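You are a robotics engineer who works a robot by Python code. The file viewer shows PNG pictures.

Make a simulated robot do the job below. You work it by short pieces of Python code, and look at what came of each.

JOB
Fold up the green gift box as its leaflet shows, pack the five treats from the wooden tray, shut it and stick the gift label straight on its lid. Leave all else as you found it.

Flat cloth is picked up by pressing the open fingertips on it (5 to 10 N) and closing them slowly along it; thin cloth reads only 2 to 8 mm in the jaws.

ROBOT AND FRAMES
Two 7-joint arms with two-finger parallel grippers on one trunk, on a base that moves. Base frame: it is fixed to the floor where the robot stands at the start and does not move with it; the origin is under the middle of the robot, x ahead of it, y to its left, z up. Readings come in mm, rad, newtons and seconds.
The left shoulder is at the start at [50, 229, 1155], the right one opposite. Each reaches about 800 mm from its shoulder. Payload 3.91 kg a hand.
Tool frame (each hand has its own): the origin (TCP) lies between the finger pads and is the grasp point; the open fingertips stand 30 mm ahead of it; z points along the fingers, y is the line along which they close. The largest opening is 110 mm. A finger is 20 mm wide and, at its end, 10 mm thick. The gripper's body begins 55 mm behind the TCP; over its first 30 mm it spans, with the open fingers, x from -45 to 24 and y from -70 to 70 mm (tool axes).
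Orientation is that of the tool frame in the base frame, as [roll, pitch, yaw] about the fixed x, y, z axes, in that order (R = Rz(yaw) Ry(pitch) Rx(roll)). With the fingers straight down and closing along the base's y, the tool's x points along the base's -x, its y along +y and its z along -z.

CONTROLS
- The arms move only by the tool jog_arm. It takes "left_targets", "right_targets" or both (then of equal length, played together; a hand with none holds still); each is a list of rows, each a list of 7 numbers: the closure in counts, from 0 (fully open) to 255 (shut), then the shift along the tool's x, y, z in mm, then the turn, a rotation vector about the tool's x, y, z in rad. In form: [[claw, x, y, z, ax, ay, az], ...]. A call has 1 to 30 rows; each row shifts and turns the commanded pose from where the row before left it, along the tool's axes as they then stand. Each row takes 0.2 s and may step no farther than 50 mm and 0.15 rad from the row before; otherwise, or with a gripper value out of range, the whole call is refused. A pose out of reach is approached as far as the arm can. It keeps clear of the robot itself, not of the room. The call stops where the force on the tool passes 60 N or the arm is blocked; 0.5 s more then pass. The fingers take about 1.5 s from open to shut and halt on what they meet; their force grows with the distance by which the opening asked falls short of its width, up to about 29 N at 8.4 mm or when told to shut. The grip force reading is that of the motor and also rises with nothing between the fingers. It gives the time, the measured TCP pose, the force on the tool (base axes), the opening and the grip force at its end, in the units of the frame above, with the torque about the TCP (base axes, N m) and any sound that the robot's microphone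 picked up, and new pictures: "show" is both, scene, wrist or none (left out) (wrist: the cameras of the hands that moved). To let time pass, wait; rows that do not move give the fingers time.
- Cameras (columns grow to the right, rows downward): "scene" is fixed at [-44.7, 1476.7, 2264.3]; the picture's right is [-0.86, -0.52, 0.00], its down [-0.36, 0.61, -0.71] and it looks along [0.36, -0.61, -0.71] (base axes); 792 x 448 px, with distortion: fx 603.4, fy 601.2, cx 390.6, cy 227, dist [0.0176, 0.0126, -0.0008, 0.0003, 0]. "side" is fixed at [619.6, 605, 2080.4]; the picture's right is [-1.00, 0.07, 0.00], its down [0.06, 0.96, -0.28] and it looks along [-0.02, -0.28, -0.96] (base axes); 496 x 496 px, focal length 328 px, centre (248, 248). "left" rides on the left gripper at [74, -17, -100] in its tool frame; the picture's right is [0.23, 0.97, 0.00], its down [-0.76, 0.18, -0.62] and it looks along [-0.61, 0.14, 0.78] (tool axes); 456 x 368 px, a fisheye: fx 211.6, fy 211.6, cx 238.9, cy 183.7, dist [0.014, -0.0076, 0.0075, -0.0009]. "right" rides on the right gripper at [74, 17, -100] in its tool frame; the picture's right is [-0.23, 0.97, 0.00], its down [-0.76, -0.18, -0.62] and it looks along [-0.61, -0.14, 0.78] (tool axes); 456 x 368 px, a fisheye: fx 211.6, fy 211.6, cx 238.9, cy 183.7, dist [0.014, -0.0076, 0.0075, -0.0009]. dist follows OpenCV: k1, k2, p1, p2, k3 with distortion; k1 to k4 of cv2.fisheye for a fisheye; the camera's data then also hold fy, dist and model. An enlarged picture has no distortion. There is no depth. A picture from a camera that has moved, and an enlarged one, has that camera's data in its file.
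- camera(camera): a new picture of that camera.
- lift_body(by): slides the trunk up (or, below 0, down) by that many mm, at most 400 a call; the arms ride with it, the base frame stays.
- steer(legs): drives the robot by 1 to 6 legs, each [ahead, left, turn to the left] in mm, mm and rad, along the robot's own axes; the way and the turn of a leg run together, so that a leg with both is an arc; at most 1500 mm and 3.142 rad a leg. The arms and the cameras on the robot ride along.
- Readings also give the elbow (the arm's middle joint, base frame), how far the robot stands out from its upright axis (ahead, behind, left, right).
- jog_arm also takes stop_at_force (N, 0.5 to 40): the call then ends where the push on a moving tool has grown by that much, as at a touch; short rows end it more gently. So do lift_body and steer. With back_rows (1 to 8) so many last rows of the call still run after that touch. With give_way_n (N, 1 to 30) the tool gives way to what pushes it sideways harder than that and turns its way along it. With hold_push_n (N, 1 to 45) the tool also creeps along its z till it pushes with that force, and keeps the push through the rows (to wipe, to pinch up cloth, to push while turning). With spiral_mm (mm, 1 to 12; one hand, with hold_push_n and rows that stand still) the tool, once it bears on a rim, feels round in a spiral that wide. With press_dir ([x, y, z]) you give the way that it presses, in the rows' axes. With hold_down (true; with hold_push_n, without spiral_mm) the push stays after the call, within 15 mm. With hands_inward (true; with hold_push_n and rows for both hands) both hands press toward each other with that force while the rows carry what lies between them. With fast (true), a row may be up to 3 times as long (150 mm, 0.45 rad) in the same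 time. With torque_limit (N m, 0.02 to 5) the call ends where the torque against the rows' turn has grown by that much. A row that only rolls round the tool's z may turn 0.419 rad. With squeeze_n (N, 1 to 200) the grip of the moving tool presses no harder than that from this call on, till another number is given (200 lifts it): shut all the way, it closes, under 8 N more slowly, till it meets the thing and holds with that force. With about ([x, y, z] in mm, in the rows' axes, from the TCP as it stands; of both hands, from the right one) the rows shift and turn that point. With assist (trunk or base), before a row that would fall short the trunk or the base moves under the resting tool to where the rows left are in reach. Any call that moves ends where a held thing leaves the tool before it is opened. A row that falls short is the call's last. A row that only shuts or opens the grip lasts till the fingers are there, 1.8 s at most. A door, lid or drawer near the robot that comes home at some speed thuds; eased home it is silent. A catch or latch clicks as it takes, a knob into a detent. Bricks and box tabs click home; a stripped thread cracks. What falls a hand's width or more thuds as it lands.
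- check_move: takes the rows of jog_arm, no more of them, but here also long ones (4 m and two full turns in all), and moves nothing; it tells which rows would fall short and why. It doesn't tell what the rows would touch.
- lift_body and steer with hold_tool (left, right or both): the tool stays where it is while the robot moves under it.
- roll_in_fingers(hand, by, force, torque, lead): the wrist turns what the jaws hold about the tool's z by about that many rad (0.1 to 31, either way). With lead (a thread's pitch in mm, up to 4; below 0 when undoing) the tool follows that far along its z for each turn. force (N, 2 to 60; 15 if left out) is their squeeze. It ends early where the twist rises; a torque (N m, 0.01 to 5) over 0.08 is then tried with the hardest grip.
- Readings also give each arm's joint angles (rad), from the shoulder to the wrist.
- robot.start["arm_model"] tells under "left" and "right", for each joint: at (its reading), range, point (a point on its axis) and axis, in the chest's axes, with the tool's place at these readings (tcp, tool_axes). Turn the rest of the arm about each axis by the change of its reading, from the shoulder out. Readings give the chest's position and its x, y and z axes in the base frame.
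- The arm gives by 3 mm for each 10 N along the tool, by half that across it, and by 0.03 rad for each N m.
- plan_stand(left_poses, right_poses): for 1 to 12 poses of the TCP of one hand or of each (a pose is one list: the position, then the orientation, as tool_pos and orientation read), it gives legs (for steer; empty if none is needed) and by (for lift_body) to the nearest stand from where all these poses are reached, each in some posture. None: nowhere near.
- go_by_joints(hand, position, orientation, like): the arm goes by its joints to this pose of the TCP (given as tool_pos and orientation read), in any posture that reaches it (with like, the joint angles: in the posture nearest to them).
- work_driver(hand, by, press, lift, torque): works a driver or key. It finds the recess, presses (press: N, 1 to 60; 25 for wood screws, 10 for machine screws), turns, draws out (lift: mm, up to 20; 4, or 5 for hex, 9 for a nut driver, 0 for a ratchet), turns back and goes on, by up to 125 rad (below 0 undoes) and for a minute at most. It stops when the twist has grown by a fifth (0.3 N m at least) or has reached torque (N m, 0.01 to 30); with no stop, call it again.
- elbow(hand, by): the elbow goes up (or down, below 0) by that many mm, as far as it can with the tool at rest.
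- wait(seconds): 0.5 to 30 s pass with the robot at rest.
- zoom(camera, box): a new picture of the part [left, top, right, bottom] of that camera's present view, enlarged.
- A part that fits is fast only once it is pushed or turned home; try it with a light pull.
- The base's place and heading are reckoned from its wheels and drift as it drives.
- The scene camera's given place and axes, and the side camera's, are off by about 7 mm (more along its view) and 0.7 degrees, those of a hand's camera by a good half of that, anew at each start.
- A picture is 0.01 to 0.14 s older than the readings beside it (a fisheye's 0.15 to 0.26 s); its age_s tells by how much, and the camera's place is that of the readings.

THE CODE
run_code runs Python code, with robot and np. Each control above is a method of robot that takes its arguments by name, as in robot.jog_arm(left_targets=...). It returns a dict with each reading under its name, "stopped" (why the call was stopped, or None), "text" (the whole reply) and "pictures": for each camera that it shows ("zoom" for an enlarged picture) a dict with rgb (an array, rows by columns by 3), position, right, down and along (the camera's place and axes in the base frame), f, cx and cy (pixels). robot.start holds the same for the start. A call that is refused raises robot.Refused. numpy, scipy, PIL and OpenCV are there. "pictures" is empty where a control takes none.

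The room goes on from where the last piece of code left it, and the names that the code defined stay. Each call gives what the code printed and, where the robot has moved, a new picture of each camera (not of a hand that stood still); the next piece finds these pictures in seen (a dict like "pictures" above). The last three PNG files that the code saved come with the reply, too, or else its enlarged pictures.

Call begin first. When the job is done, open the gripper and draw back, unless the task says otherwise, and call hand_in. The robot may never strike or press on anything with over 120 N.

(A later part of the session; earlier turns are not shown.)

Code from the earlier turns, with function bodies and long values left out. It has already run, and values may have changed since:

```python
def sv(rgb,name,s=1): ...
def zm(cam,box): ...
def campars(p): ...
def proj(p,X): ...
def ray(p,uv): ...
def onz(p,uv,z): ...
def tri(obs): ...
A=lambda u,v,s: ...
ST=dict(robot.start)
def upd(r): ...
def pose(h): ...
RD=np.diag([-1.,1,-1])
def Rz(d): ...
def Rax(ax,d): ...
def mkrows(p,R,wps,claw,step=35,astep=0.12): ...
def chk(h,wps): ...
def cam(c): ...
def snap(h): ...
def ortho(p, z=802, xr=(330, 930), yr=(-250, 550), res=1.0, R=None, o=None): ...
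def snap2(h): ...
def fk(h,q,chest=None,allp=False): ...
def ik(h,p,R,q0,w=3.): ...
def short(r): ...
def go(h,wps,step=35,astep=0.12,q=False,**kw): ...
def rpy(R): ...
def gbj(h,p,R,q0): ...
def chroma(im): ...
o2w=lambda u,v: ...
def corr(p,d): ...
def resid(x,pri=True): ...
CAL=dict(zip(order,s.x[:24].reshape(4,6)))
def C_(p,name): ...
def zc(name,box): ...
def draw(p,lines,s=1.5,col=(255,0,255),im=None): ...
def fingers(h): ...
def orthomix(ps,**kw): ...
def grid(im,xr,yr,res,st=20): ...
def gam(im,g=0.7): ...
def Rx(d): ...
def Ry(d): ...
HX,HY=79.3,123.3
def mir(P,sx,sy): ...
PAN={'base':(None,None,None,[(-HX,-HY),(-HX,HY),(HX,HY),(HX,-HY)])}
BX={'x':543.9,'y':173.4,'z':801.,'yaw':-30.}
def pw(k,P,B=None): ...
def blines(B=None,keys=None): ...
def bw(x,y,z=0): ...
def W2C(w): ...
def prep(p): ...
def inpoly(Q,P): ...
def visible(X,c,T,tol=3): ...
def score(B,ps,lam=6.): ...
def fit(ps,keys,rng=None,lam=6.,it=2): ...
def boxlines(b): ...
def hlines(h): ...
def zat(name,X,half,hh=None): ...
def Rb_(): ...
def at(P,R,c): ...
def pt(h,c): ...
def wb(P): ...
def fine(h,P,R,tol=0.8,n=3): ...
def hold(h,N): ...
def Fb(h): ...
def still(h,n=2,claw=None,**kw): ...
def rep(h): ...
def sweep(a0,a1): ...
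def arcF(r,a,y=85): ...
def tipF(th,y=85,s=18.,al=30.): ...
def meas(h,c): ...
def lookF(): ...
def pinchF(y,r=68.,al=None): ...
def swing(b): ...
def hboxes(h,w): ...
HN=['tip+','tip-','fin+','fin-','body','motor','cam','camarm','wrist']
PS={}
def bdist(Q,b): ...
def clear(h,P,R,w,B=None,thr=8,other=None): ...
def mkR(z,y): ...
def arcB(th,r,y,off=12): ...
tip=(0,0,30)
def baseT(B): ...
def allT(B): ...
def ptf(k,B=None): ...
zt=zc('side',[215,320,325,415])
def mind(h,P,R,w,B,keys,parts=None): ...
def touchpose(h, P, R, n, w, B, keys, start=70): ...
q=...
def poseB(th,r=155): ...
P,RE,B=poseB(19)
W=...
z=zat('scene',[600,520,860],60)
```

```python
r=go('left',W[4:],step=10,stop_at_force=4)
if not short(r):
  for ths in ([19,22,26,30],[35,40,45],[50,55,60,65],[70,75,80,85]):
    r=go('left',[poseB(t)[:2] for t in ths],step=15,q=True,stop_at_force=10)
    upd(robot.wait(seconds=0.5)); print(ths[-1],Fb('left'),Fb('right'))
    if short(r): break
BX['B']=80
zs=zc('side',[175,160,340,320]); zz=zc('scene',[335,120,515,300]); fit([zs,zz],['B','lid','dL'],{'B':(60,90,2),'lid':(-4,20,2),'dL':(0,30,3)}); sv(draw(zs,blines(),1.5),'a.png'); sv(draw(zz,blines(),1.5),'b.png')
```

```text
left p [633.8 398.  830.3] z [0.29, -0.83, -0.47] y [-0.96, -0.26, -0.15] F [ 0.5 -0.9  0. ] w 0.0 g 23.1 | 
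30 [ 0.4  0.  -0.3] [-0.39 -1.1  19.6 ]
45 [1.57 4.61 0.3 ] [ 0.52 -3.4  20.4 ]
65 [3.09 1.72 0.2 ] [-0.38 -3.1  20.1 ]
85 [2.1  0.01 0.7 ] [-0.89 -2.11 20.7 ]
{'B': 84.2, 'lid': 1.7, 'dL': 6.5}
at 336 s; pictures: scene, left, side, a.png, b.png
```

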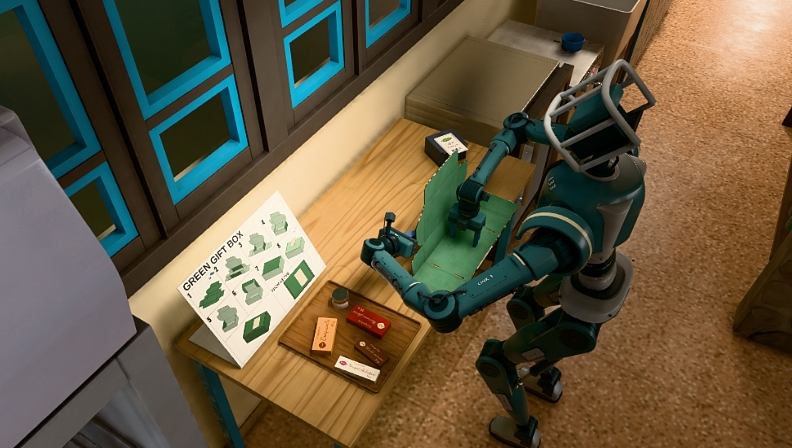

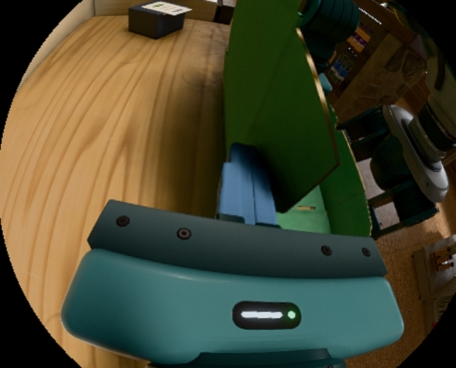

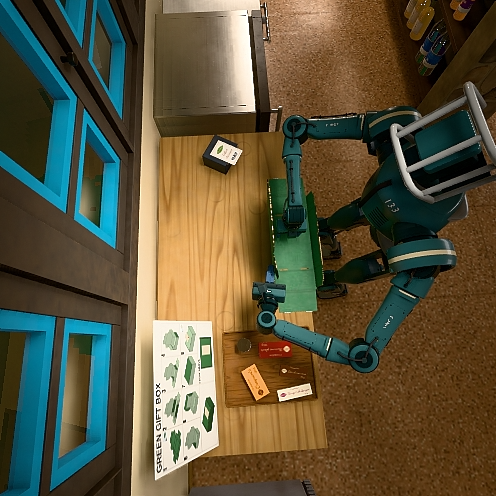

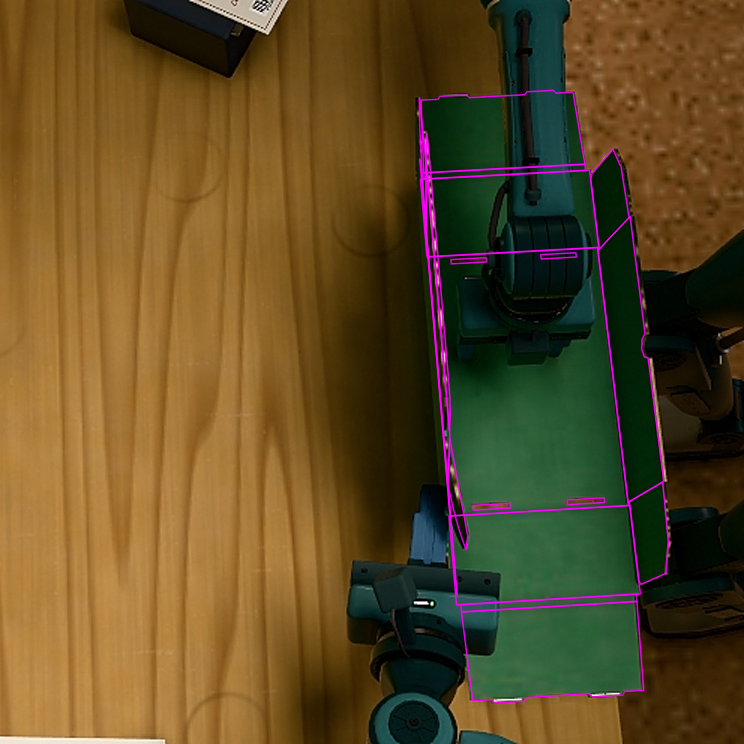

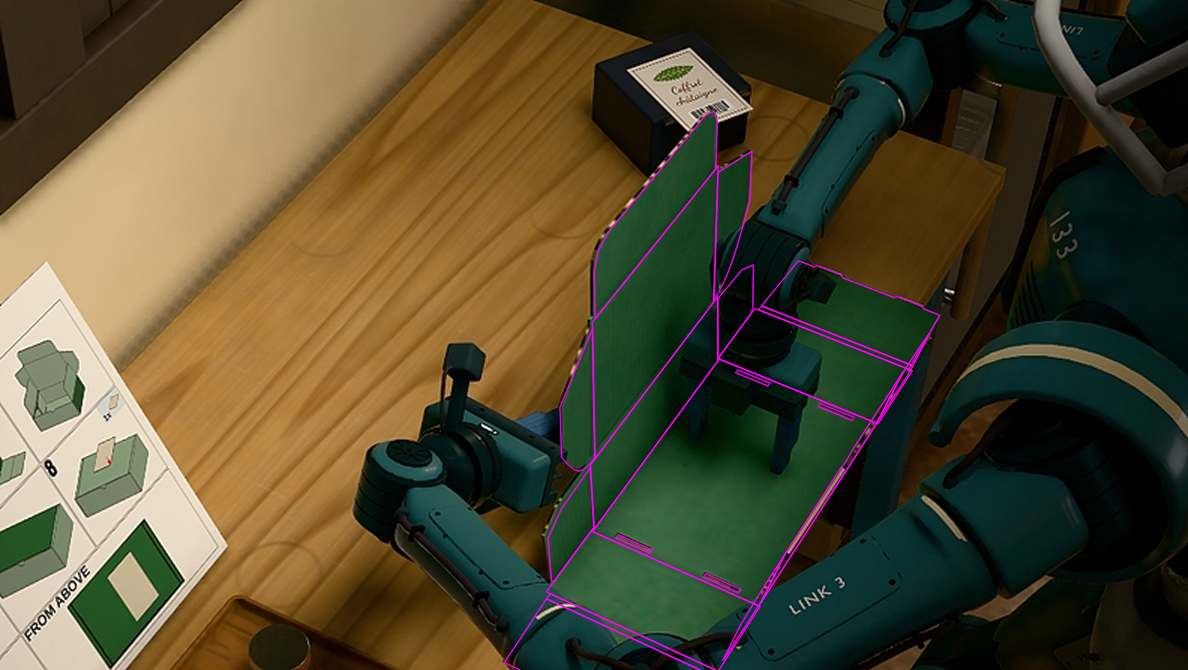

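```python
ps=C_(cam('side'),'side'); pc=C_(cam('scene'),'scene')
for zz_ in(1000,1100,1200): print(onz(ps,(358,215),zz_), onz(pc,(545,212),zz_))
go('left',[poseB(t)[:2] for t in (75,65,58,54)],step=15)
p,R=pose('right'); BX.update(B=54,lid=0,dL=2)
go('right',[(p+[0,0,10],R)],step=5)
zs=zc('side',[175,160,340,320]); zz=zc('scene',[335,120,515,300]); fit([zs,zz],['x','y','yaw','pit','B','dL'],{'B':(40,66,2)}); sv(draw(zs,blines(),1.5),'a.png'); sv(draw(zz,blines(),1.5),'b.png')
```

```text
[ 192.92  193.95 1000.  ] [ 197.15  130.47 1000.  ]
[ 232.06  231.83 1100.  ] [ 177.68  237.41 1100.  ]
[ 271.21  269.71 1200.  ] [ 158.21  344.34 1200.  ]
left p [585.7 380.2 917.3] z [-0.18, -0.93, -0.31] y [-0.98, 0.17, 0.05] F [-0.5  0.1 -0.9] w 0.0 g 22.3 | 
right p [419.2 187.1 833.7] z [-0.0, 0.01, -1.0] y [-1.0, 0.01, 0.0] F [0.4 0.9 0.4] w 70.1 g 0.1 | 
{'x': 402.3, 'y': 216.1, 'yaw': 0.9, 'pit': 0.5, 'B': 53.6, 'dL': 5.2}
at 339 s; pictures: scene, left, side, a.png, b.png
```

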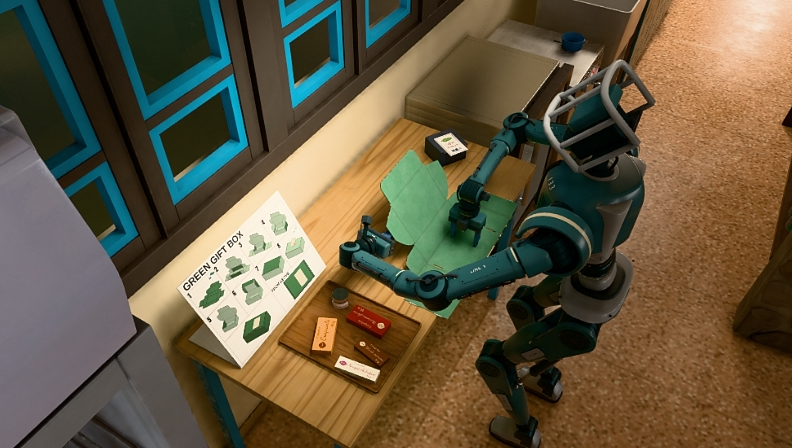

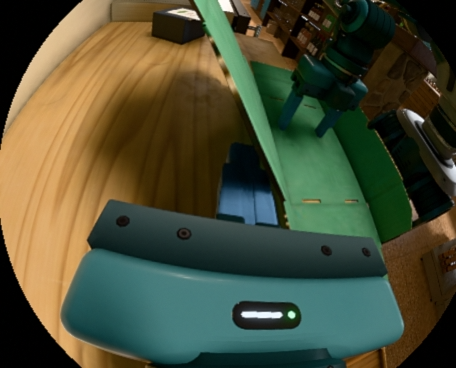

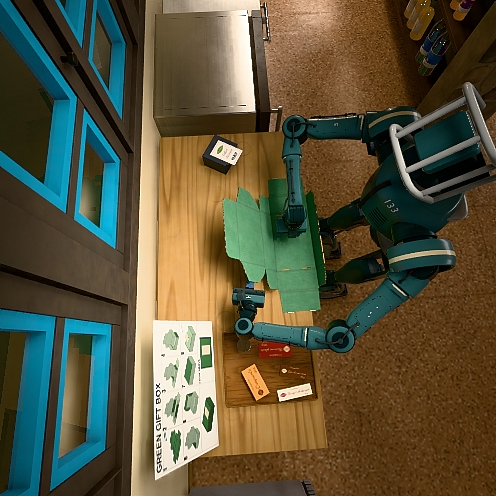

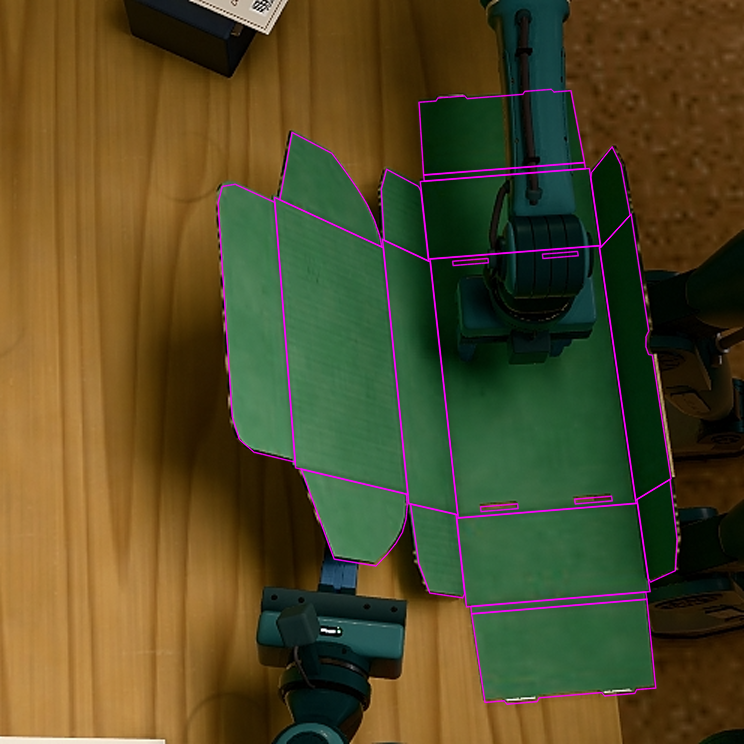

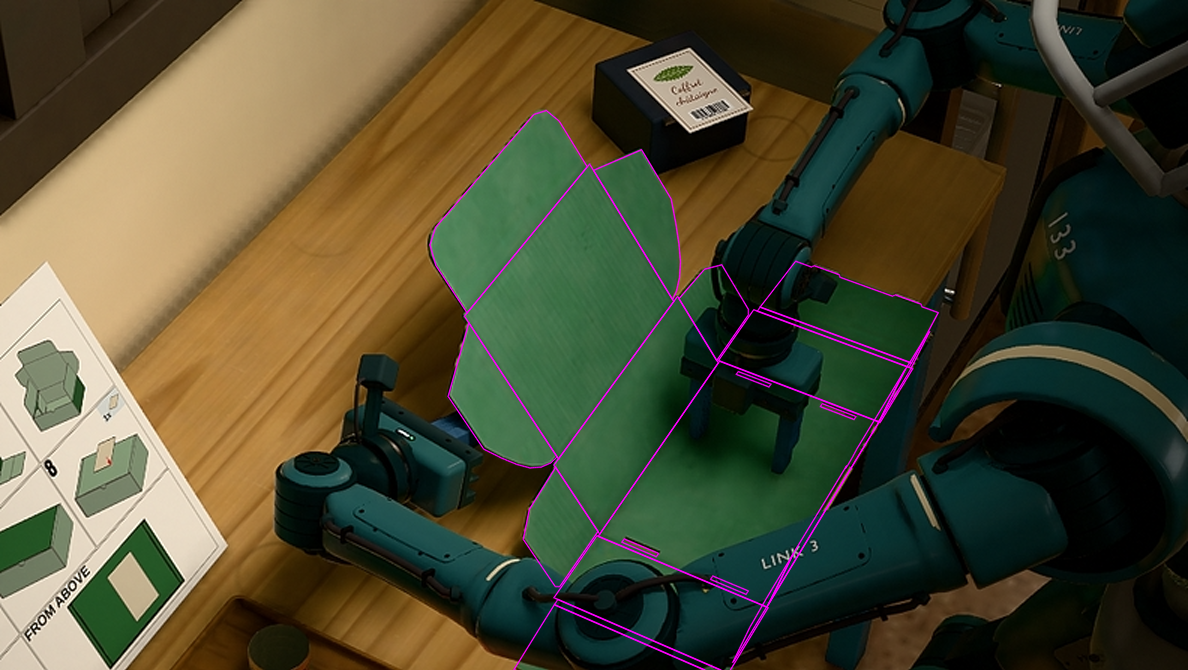

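```python
RR=Rb_()@Rz(90)@RD; p,R=pose('right')
go('right',[(p+[0,0,14],R)],step=5)
zs=zc('side',[175,160,340,320]); zz=zc('scene',[335,120,515,300]); fit([zs,zz],['x','y','yaw','pit','B'])
if BX['pit']<2:
    BX['pit']=0
    go('right',[(bw(18,-120,50),RR,W2C(80)),(bw(18,-256,50),RR)],q=True); fine('right',bw(18,-256,43),RR); hold('right',28)
    zs=zc('side',[175,160,340,320]); zz=zc('scene',[335,120,515,300]); fit([zs,zz],['x','y','yaw','B'])
    for th in(60,90,110,135,140):
        P,R,B=poseB(th); print(th,clear('left',P,R,0,B),'|',clear('right',*pose('right'),80,B))
    chk('left',[poseB(t)[:2] for t in(60,85,110,125,140)])
```

```text
right p [420.1 186.1 847.5] z [0.0, 0.0, -1.0] y [-1.0, 0.01, -0.0] F [-0.1 -0.3  0.5] w 70.1 g 0.0 | 
{'x': 401.1, 'y': 215.8, 'yaw': 1.6, 'pit': 0.7, 'B': 53.1}
right p [424.8 -42.1 832.7] z [0.0, 0.0, -1.0] y [-1.0, -0.02, -0.0] F [-0.7  0.2  0.1] w 80.2 g 0.1 | stopped in row 4 (right hand): touch
right p [424.8 -42.1 832.3] z [0.0, -0.0, -1.0] y [-1.0, -0.02, -0.0] F [-2.7 -4.6 27.9] w 80.4 g 0.1 | 
{'x': 396.5, 'y': 214.8, 'yaw': 3.2, 'B': 50.3}
60 tip+/dL:2 fin+/dL:0 | tip+/iR:-1 tip-/iR:-1 tip+/table:2 tip-/table:2
90 tip+/dL:1 fin+/dL:0 | tip+/iR:-1 tip-/iR:-1 tip+/table:2 tip-/table:2
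110 tip+/dL:1 fin+/dL:0 | tip+/iR:-1 tip-/iR:-1 tip+/table:2 tip-/table:2
135 tip+/dL:0 tip-/dL:6 fin+/dL:0 | tip+/iR:-1 tip-/iR:-1 tip+/table:2 tip-/table:2
140 tip+/dL:0 tip-/dL:6 fin+/dL:0 | tip+/iR:-1 tip-/iR:-1 tip+/table:2 tip-/table:2
every row is in reach
at 347 s; pictures: scene, right, side, 473_zoom.png, 483_zoom.png, 484_zoom.png
```

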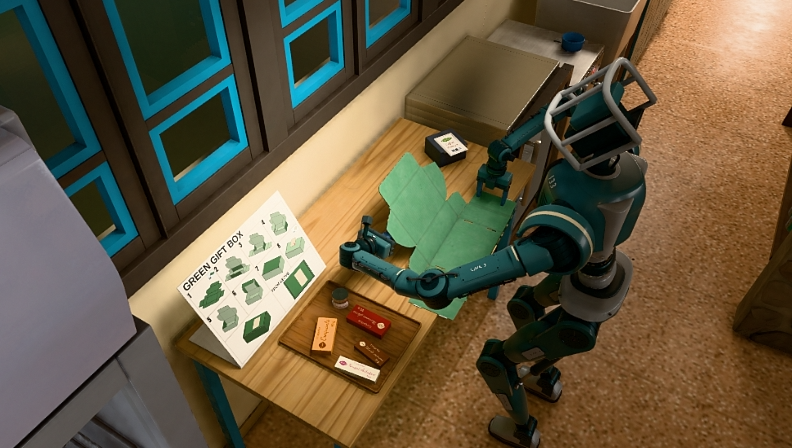

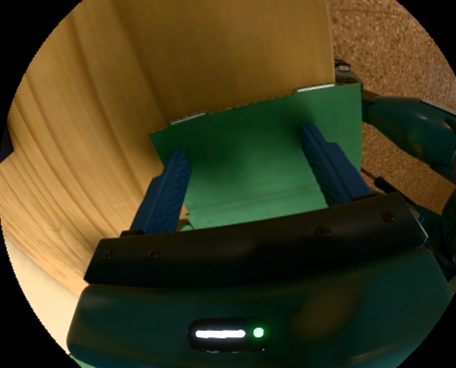

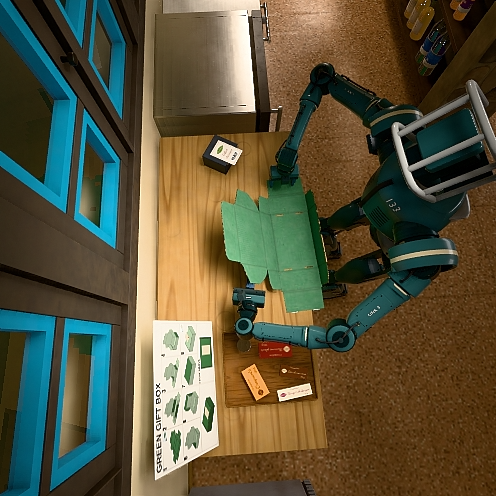

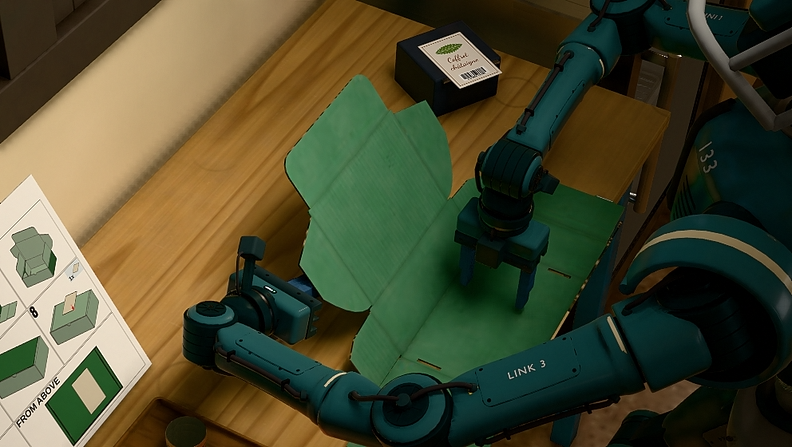

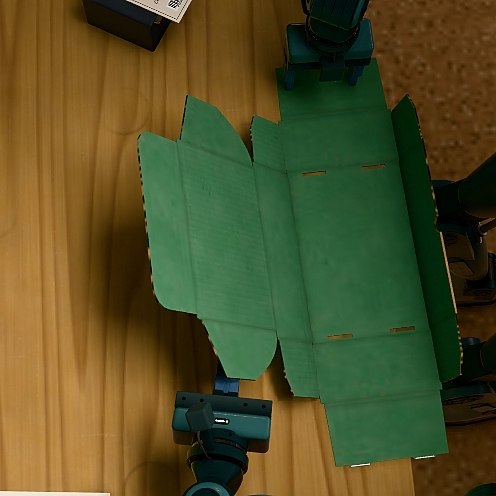

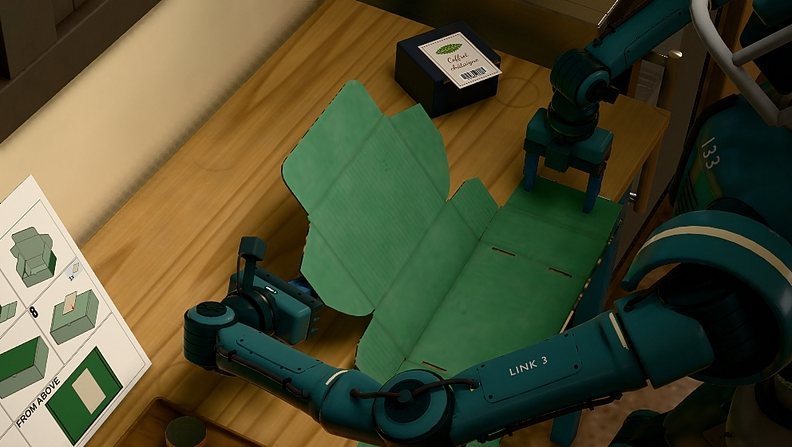

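```python
r=go('left',[poseB(t)[:2] for t in (52,60,68,76,84,92,100,105,110)],step=25)
print(Fb('left'),Fb('right'))
BX['B']=108
zs=zc('side',[195,160,360,325]); zz=zc('scene',[355,120,535,300]); 
r=go('left',[poseB(t)[:2] for t in (100,90,80,70,60)],step=25)
fit([zs,zz],['x','y','yaw','B','lid','dL'],{'B':(90,120,2),'lid':(-4,20,2)}); a1=draw(zz,blines(),1.2)
BX.update(B=70,lid=0); zs=zc('side',[195,160,360,325]); zz=zc('scene',[355,120,535,300]); fit([zs,zz],['x','y','yaw','B','lid','dL'],{'B':(56,84,2)})
sv(draw(zs,blines(),1.5),'a.png'); sv(np.vstack([a1,draw(zz,blines(),1.2)]),'b.png')
```

```text
left p [430.1 374.1 946.1] z [0.06, -0.91, -0.41] y [-1.0, -0.06, -0.0] F [ 1.3 -0.8 -0.5] w 0.0 g 22.9 | 
[ 1.25 -0.87 -0.5 ] [-2.7  -3.45 28.3 ]
left p [556.8 382.2 922.1] z [-0.19, -0.94, -0.29] y [-0.98, 0.18, 0.07] F [-0.1  0.1  0.4] w 0.0 g 22.8 | 
{'x': 395.1, 'y': 212.1, 'yaw': 3.8, 'B': 108.8, 'lid': 2.5, 'dL': 8.0}
{'x': 394.6, 'y': 214.9, 'yaw': 3.6, 'B': 62.1, 'lid': 0.6, 'dL': 5.6}
at 352 s; pictures: scene, left, side, a.png, b.png
```

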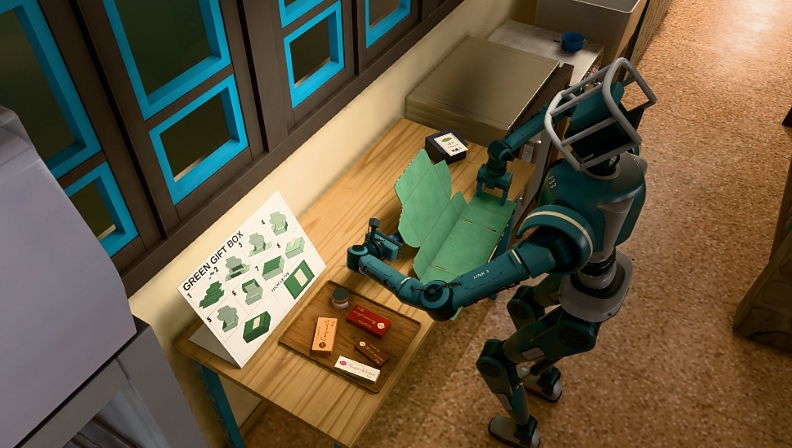

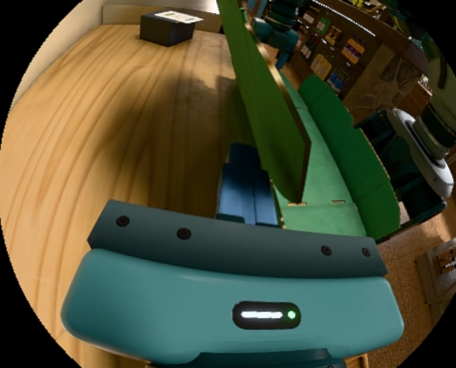

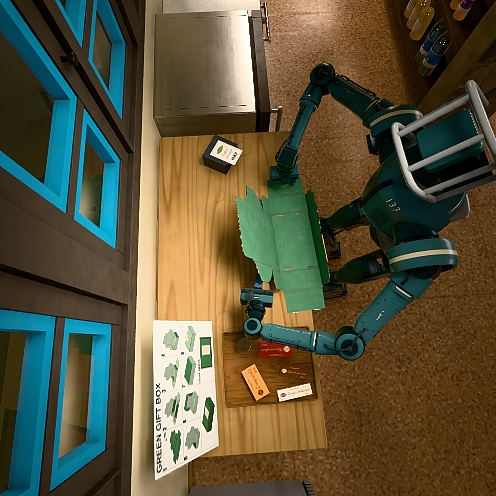

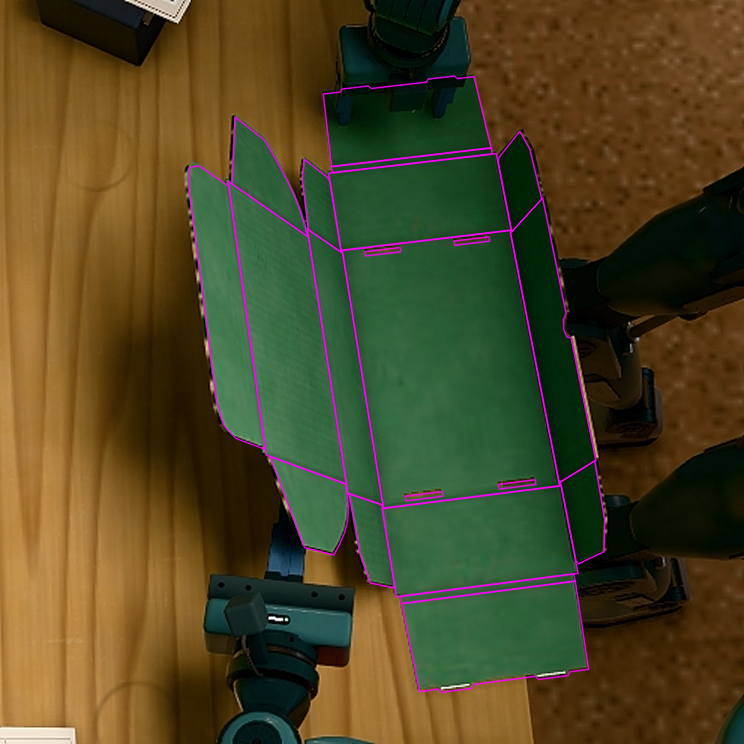

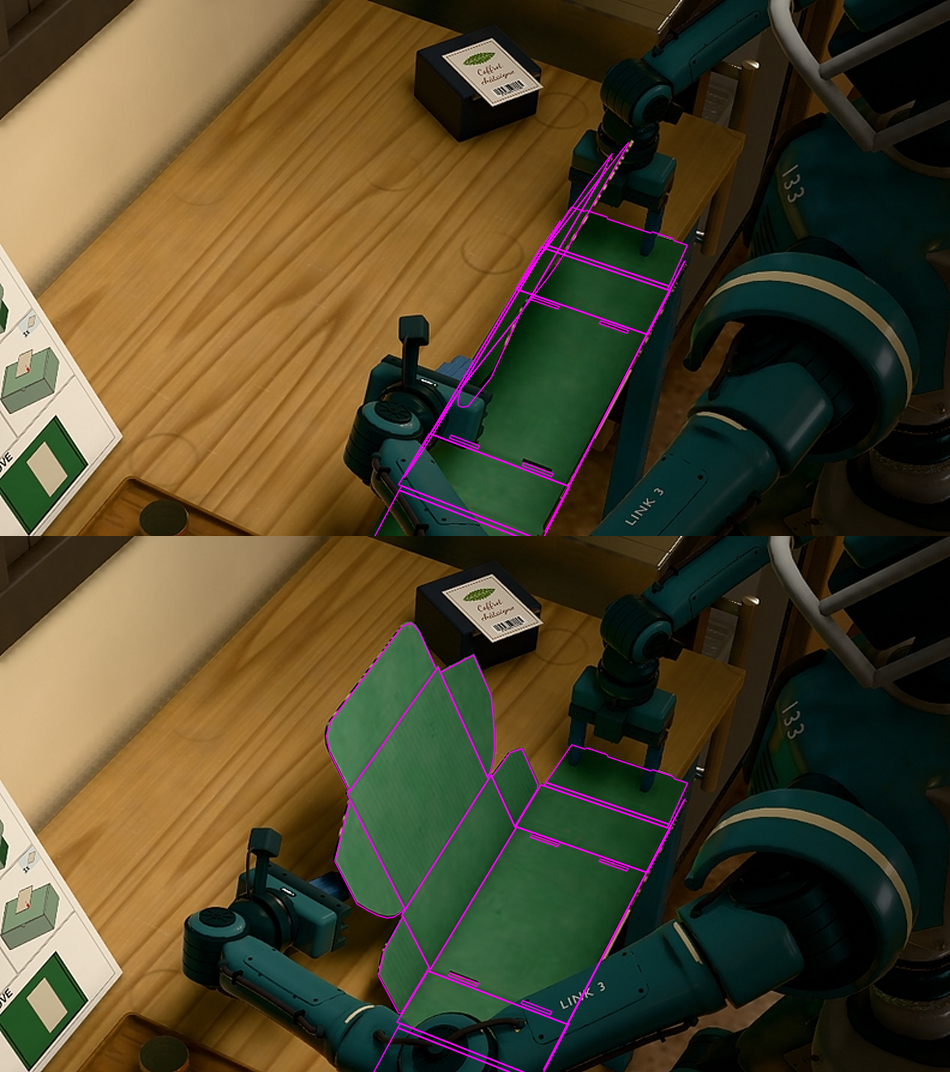

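```python
BX['dL']=7.
def overB(top):
    r=go('left',[poseB(t)[:2] for t in list(np.arange(BX['B'],top-1,8))+[top]],step=25)
    still('left',1); print(Fb('left'),Fb('right'))
    zs=zc('side',[215,160,380,325]); zz=zc('scene',[375,120,555,300]); 
    r=go('left',[poseB(t)[:2] for t in np.arange(top-6,69,-7)],step=20)
    BX['B']=top; fit([zs,zz],['x','y','yaw','B','lid'],{'B':(top-14,top+6,2)}); a1=draw(zz,blines(),1.2)
    robot.wait(seconds=1.5)
    BX.update(B=80,lid=0); zs=zc('side',[195,160,360,325]); zz=zc('scene',[355,120,535,300]); fit([zs,zz],['x','y','yaw','B','lid','dL'],{'B':(70,100,2)})
    sv(draw(zs,blines(),1.5),'a.png'); sv(np.vstack([a1,draw(zz,blines(),1.2)]),'b.png')
overB(134)
```

```text
left p [372.4 369.6 917.7] z [0.23, -0.9, -0.37] y [-0.97, -0.22, -0.06] F [1.5 0.3 0.7] w 0.0 g 23.2 | 
[2.27 1.06 0.4 ] [-3.26 -4.1  26.5 ]
left p [523.3 380.7 937. ] z [-0.2, -0.93, -0.32] y [-0.98, 0.18, 0.08] F [-0.3  0.  -0.1] w 0.0 g 22.9 | 
{'x': 394.1, 'y': 213.9, 'yaw': 3.7, 'B': 134.2, 'lid': 1.5}
{'x': 394.5, 'y': 215.0, 'yaw': 3.7, 'B': 88.3, 'lid': 1.0, 'dL': 6.0}
at 359 s; pictures: scene, left, side, a.png, b.png
```

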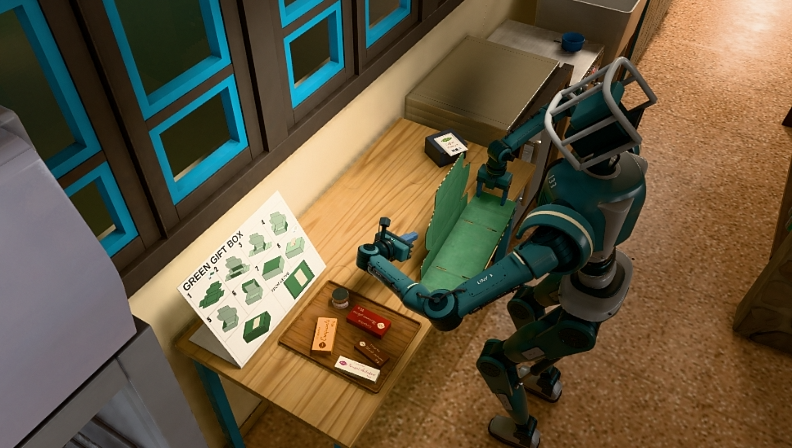

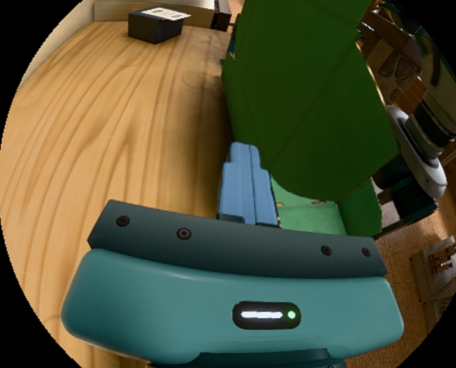

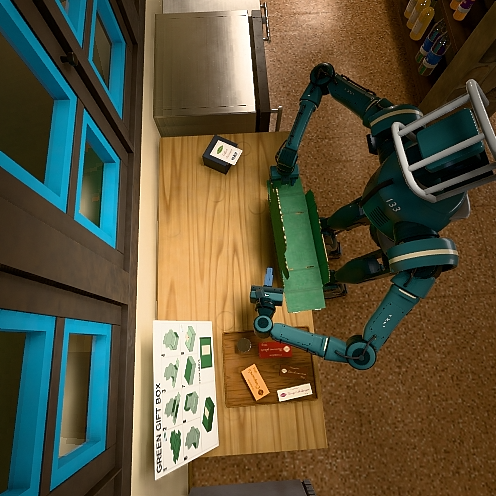

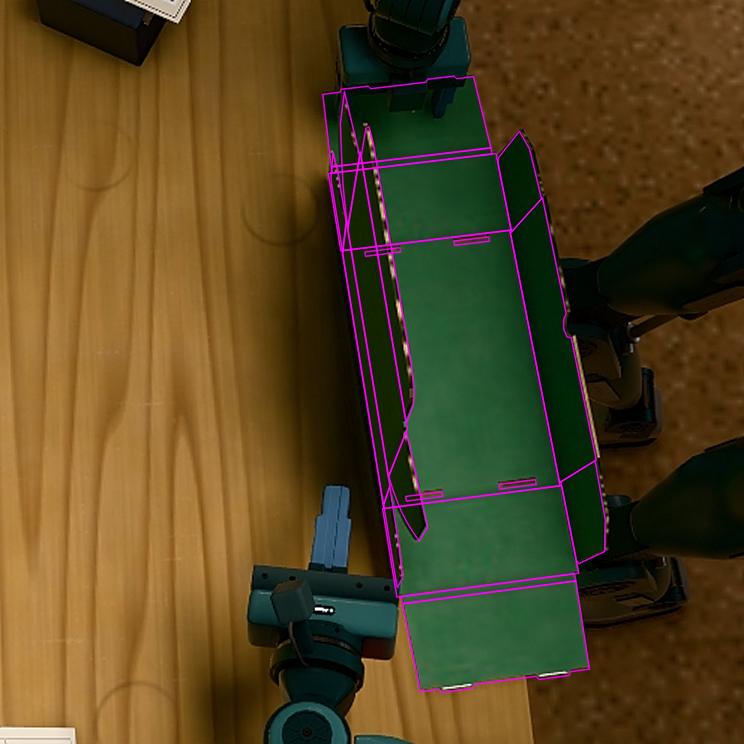

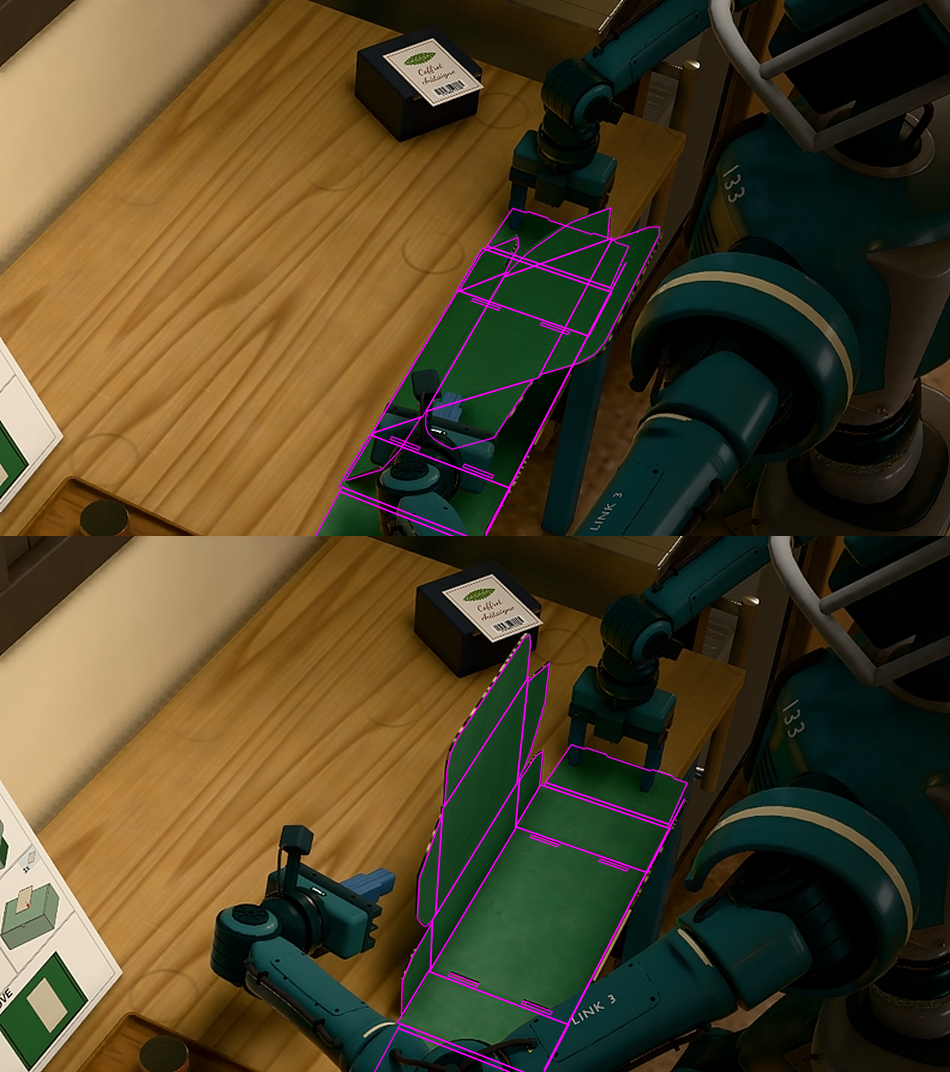

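```python
p,R=pose('left')
go('left',[(p+[10,70,50],R),([520,520,1000],Rz(70)@RD),([480,540,1000],RD),([450,540,1000],Rz(-90)@RD)])
p,R=pose('right'); go('right',[(p+[0,0,45],R),(p+[0,-15,110],R)])
r=upd(robot.lift_body(by=90)); print(ST['chest position'])
def look(keys,rng=None,extra=(),show=True):
    c=bw(0,0,60); zs=zat('side',c,78); zz=zat('scene',c+[0,0,20],88)
    fit([zs,zz]+list(extra),keys,rng)
    if show: sv(draw(zs,blines(),1.5),'a.png'); sv(draw(zz,blines(),1.5),'b.png')
    return zs,zz
_=look(['x','y','yaw','F','B','dL','dR'],{'F':(66,90,2)})
```

```text
left p [451.2 539.7 998.6] z [-0.0, -0.0, -1.0] y [1.0, -0.0, -0.0] F [ 0.4 -1.   0.3] w 0.0 g 22.2 | 
right p [424.1 -55.2 931.6] z [0.0, 0.0, -1.0] y [-1.0, -0.02, -0.0] F [ 0.  -1.2  0.8] w 80.2 g 0.1 | 
[58.3, 193.4, 1264.6]
{'x': 394.5, 'y': 214.3, 'yaw': 3.8, 'F': 78.8, 'B': 88.3, 'dL': 5.8, 'dR': 0.1}
at 371 s; pictures: scene, right, left, side, a.png, b.png
```

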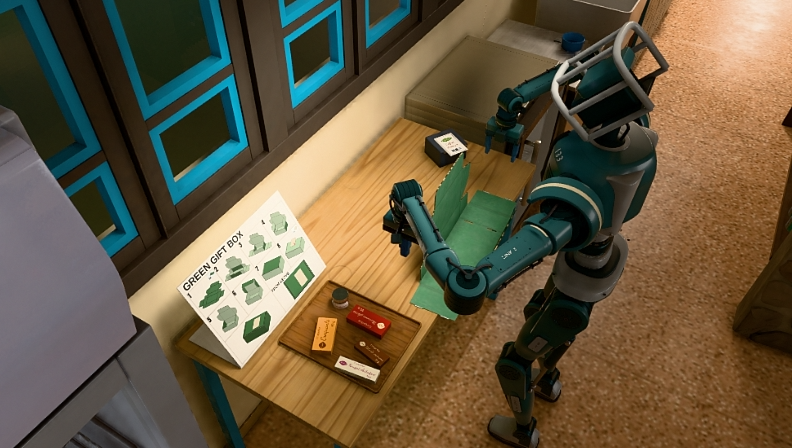

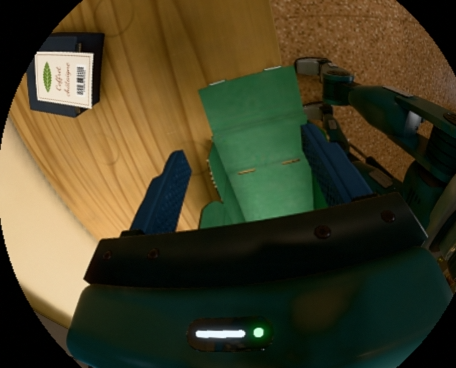

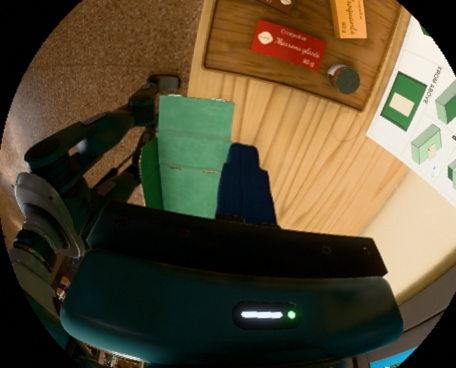

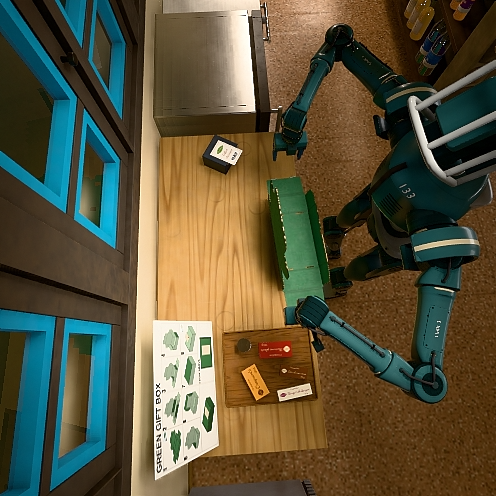

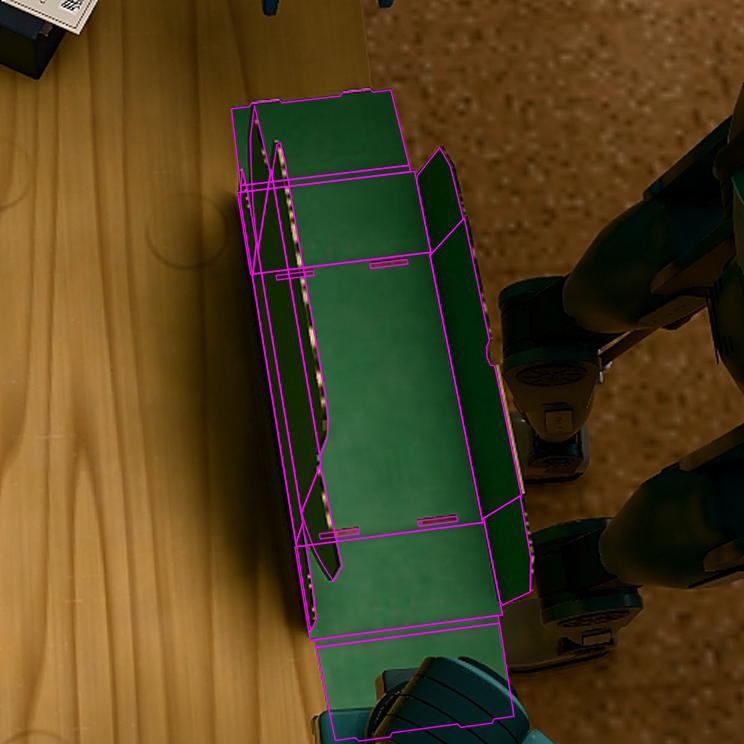

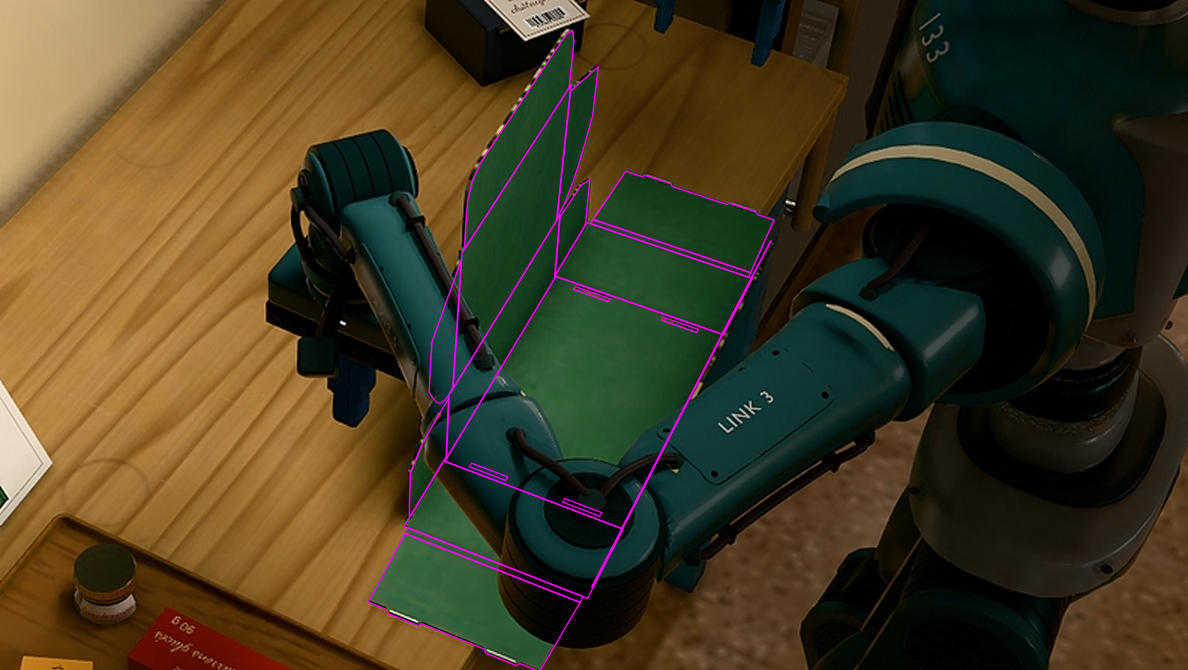

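```python
def armclear(h,P,R,B=None,q0=None,thr=15):
    q,e=ik(h,P,R,np.array(ST[h+'_joint angles']) if q0 is None else q0); pts=fk(h,q,allp=True)[2]; a,b=pts[5],pts[3]; T=allT(B or BX); out=[]
    for k in PAN:
        Q=PS[k]@T[k][0][:,:2].T+T[k][1]; t=np.clip((Q-a)@(b-a)/((b-a)@(b-a)),0,1); d=(np.linalg.norm(Q-a-np.outer(t,b-a),axis=1)-40-12*t).min()
        if d<thr: out.append(f'arm/{k}:{d:.0f}')
    if e>2: out.append(f'IK{e:.0f}')
    return ' '.join(out)
RR=Rb_()@RD
WR=[(bw(0,-240,200),RR,W2C(70)),(bw(10,-45,130),RR),(bw(12,-45,43),RR)]
for w in WR: print(clear('right',w[0],w[1],70),armclear('right',w[0],w[1]))
chk('right',WR)
RL=Rb_()@Ry(-20)@Rz(-90)@RD; cL=(0,-20,30)
def tipF(th,y=90,r=58.):
    a=np.radians(th); return bw(-HX-r*np.cos(a)-1.4*np.sin(a),y,1.4+r*np.sin(a)-1.4*np.cos(a))
WL=[at(bw(-90,230,130),RL,cL)+(W2C(40),),at(tipF(68)+[-12,0,45],RL,cL),at(tipF(68),RL,cL)]
for w in WL: print(clear('left',w[0],w[1],40))
for t in(80,100,131): print(t,clear('left',*at(tipF(t),RL,cL),40,{**BX,'F':t},other=(WR[2][0],RR,70)),'|',clear('right',WR[2][0],RR,70,{**BX,'F':t}))
chk('left',WL+[at(tipF(t),RL,cL) for t in(90,110,131)])
```

```text
every row is in reach



80 tip-/F:0 fin-/F:6 | 
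100 tip-/F:1 | 
131 tip-/F:1 | 
left hand would fall short: row 1, 2, 3, 4 (row 1: joint 4 at its end (1 is at the shoulder); short by 86.0 mm and 0.14 rad; another posture of the arm reaches the last pose; with assist the robot looks for a place from which the rows are in reach)
at 371 s; pictures: scene, side
```

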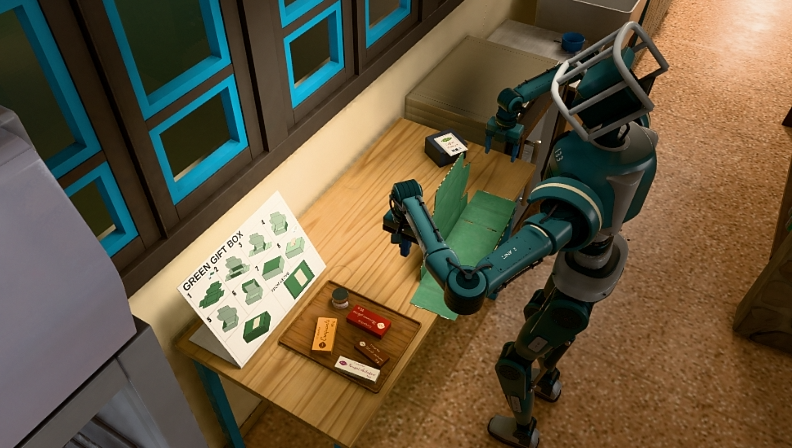

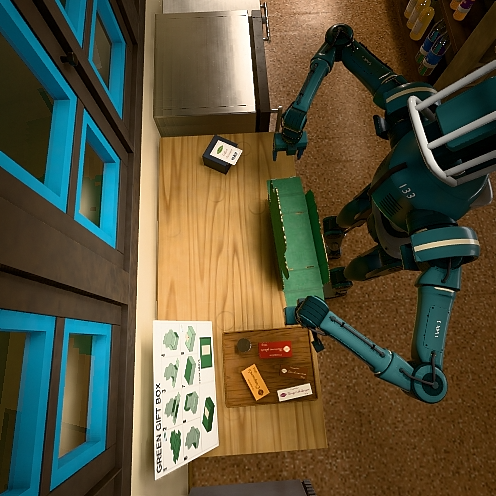

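```python
FIX=[np.eye(3),np.zeros(3)]
def C_(p,name):
    q=corr(p,CAL[name]); q['name']=name
    if name in('scene','side'):
        q['position']=FIX[0]@q['position']+FIX[1]
        for k in('right','down','along'): q[k]=FIX[0]@q[k]
    return q
r=upd(robot.steer(legs=[[-90,0,0]])); print(r['robot x, y, heading']); rep('left'); rep('right')
RR=Rb_()@RD
go('right',[(bw(0,-220,200),RR,W2C(70)),(bw(10,-60,150),RR)]); 
go('left',[(bw(-10,260,170),Rb_()@Rz(-60)@RD),(bw(-10,140,150),Rb_()@Rz(-30)@RD)]); upd(robot.wait(seconds=1))
B0=dict(BX)
zl=zc('left',[90,0,390,215]); zr=zc('right',[90,0,390,215])
for ps in([zl],[zr],[zl,zr]):
    BX.update(B0); fit(ps,['x','y','yaw'])
sv(np.hstack([draw(zl,blines(),1.8),draw(zr,blines(),1.8)]),'a.png')
```

```text
[-29.1, 193.7, -0.005]
left p [ 364.4  539.2 1088.3] z [-0.0, -0.0, -1.0] y [1.0, -0.0, -0.0] F [0.7 0.5 0.2] w 0.0 g 22.9 | 
right p [ 336.7  -55.4 1020.8] z [-0.0, -0.0, -1.0] y [-1.0, -0.02, 0.0] F [ 0.8 -0.7  0.1] w 80.2 g 0.1 | 
right p [407.3 155.1 950.2] z [-0.0, -0.0, -1.0] y [-0.06, 1.0, -0.0] F [-0.2 -0.8 -0.8] w 70.1 g 0.1 | 
left p [373.3 354.  949.6] z [-0.0, -0.01, -1.0] y [0.44, 0.9, -0.0] F [-0.9  0.   0.4] w 0.0 g 22.6 | 
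{'x': 396.3, 'y': 214.0, 'yaw': 3.8}
{'x': 395.8, 'y': 212.5, 'yaw': 3.3}
{'x': 396.3, 'y': 213.7, 'yaw': 3.7}
at 381 s; pictures: scene, right, left, side, a.png
```

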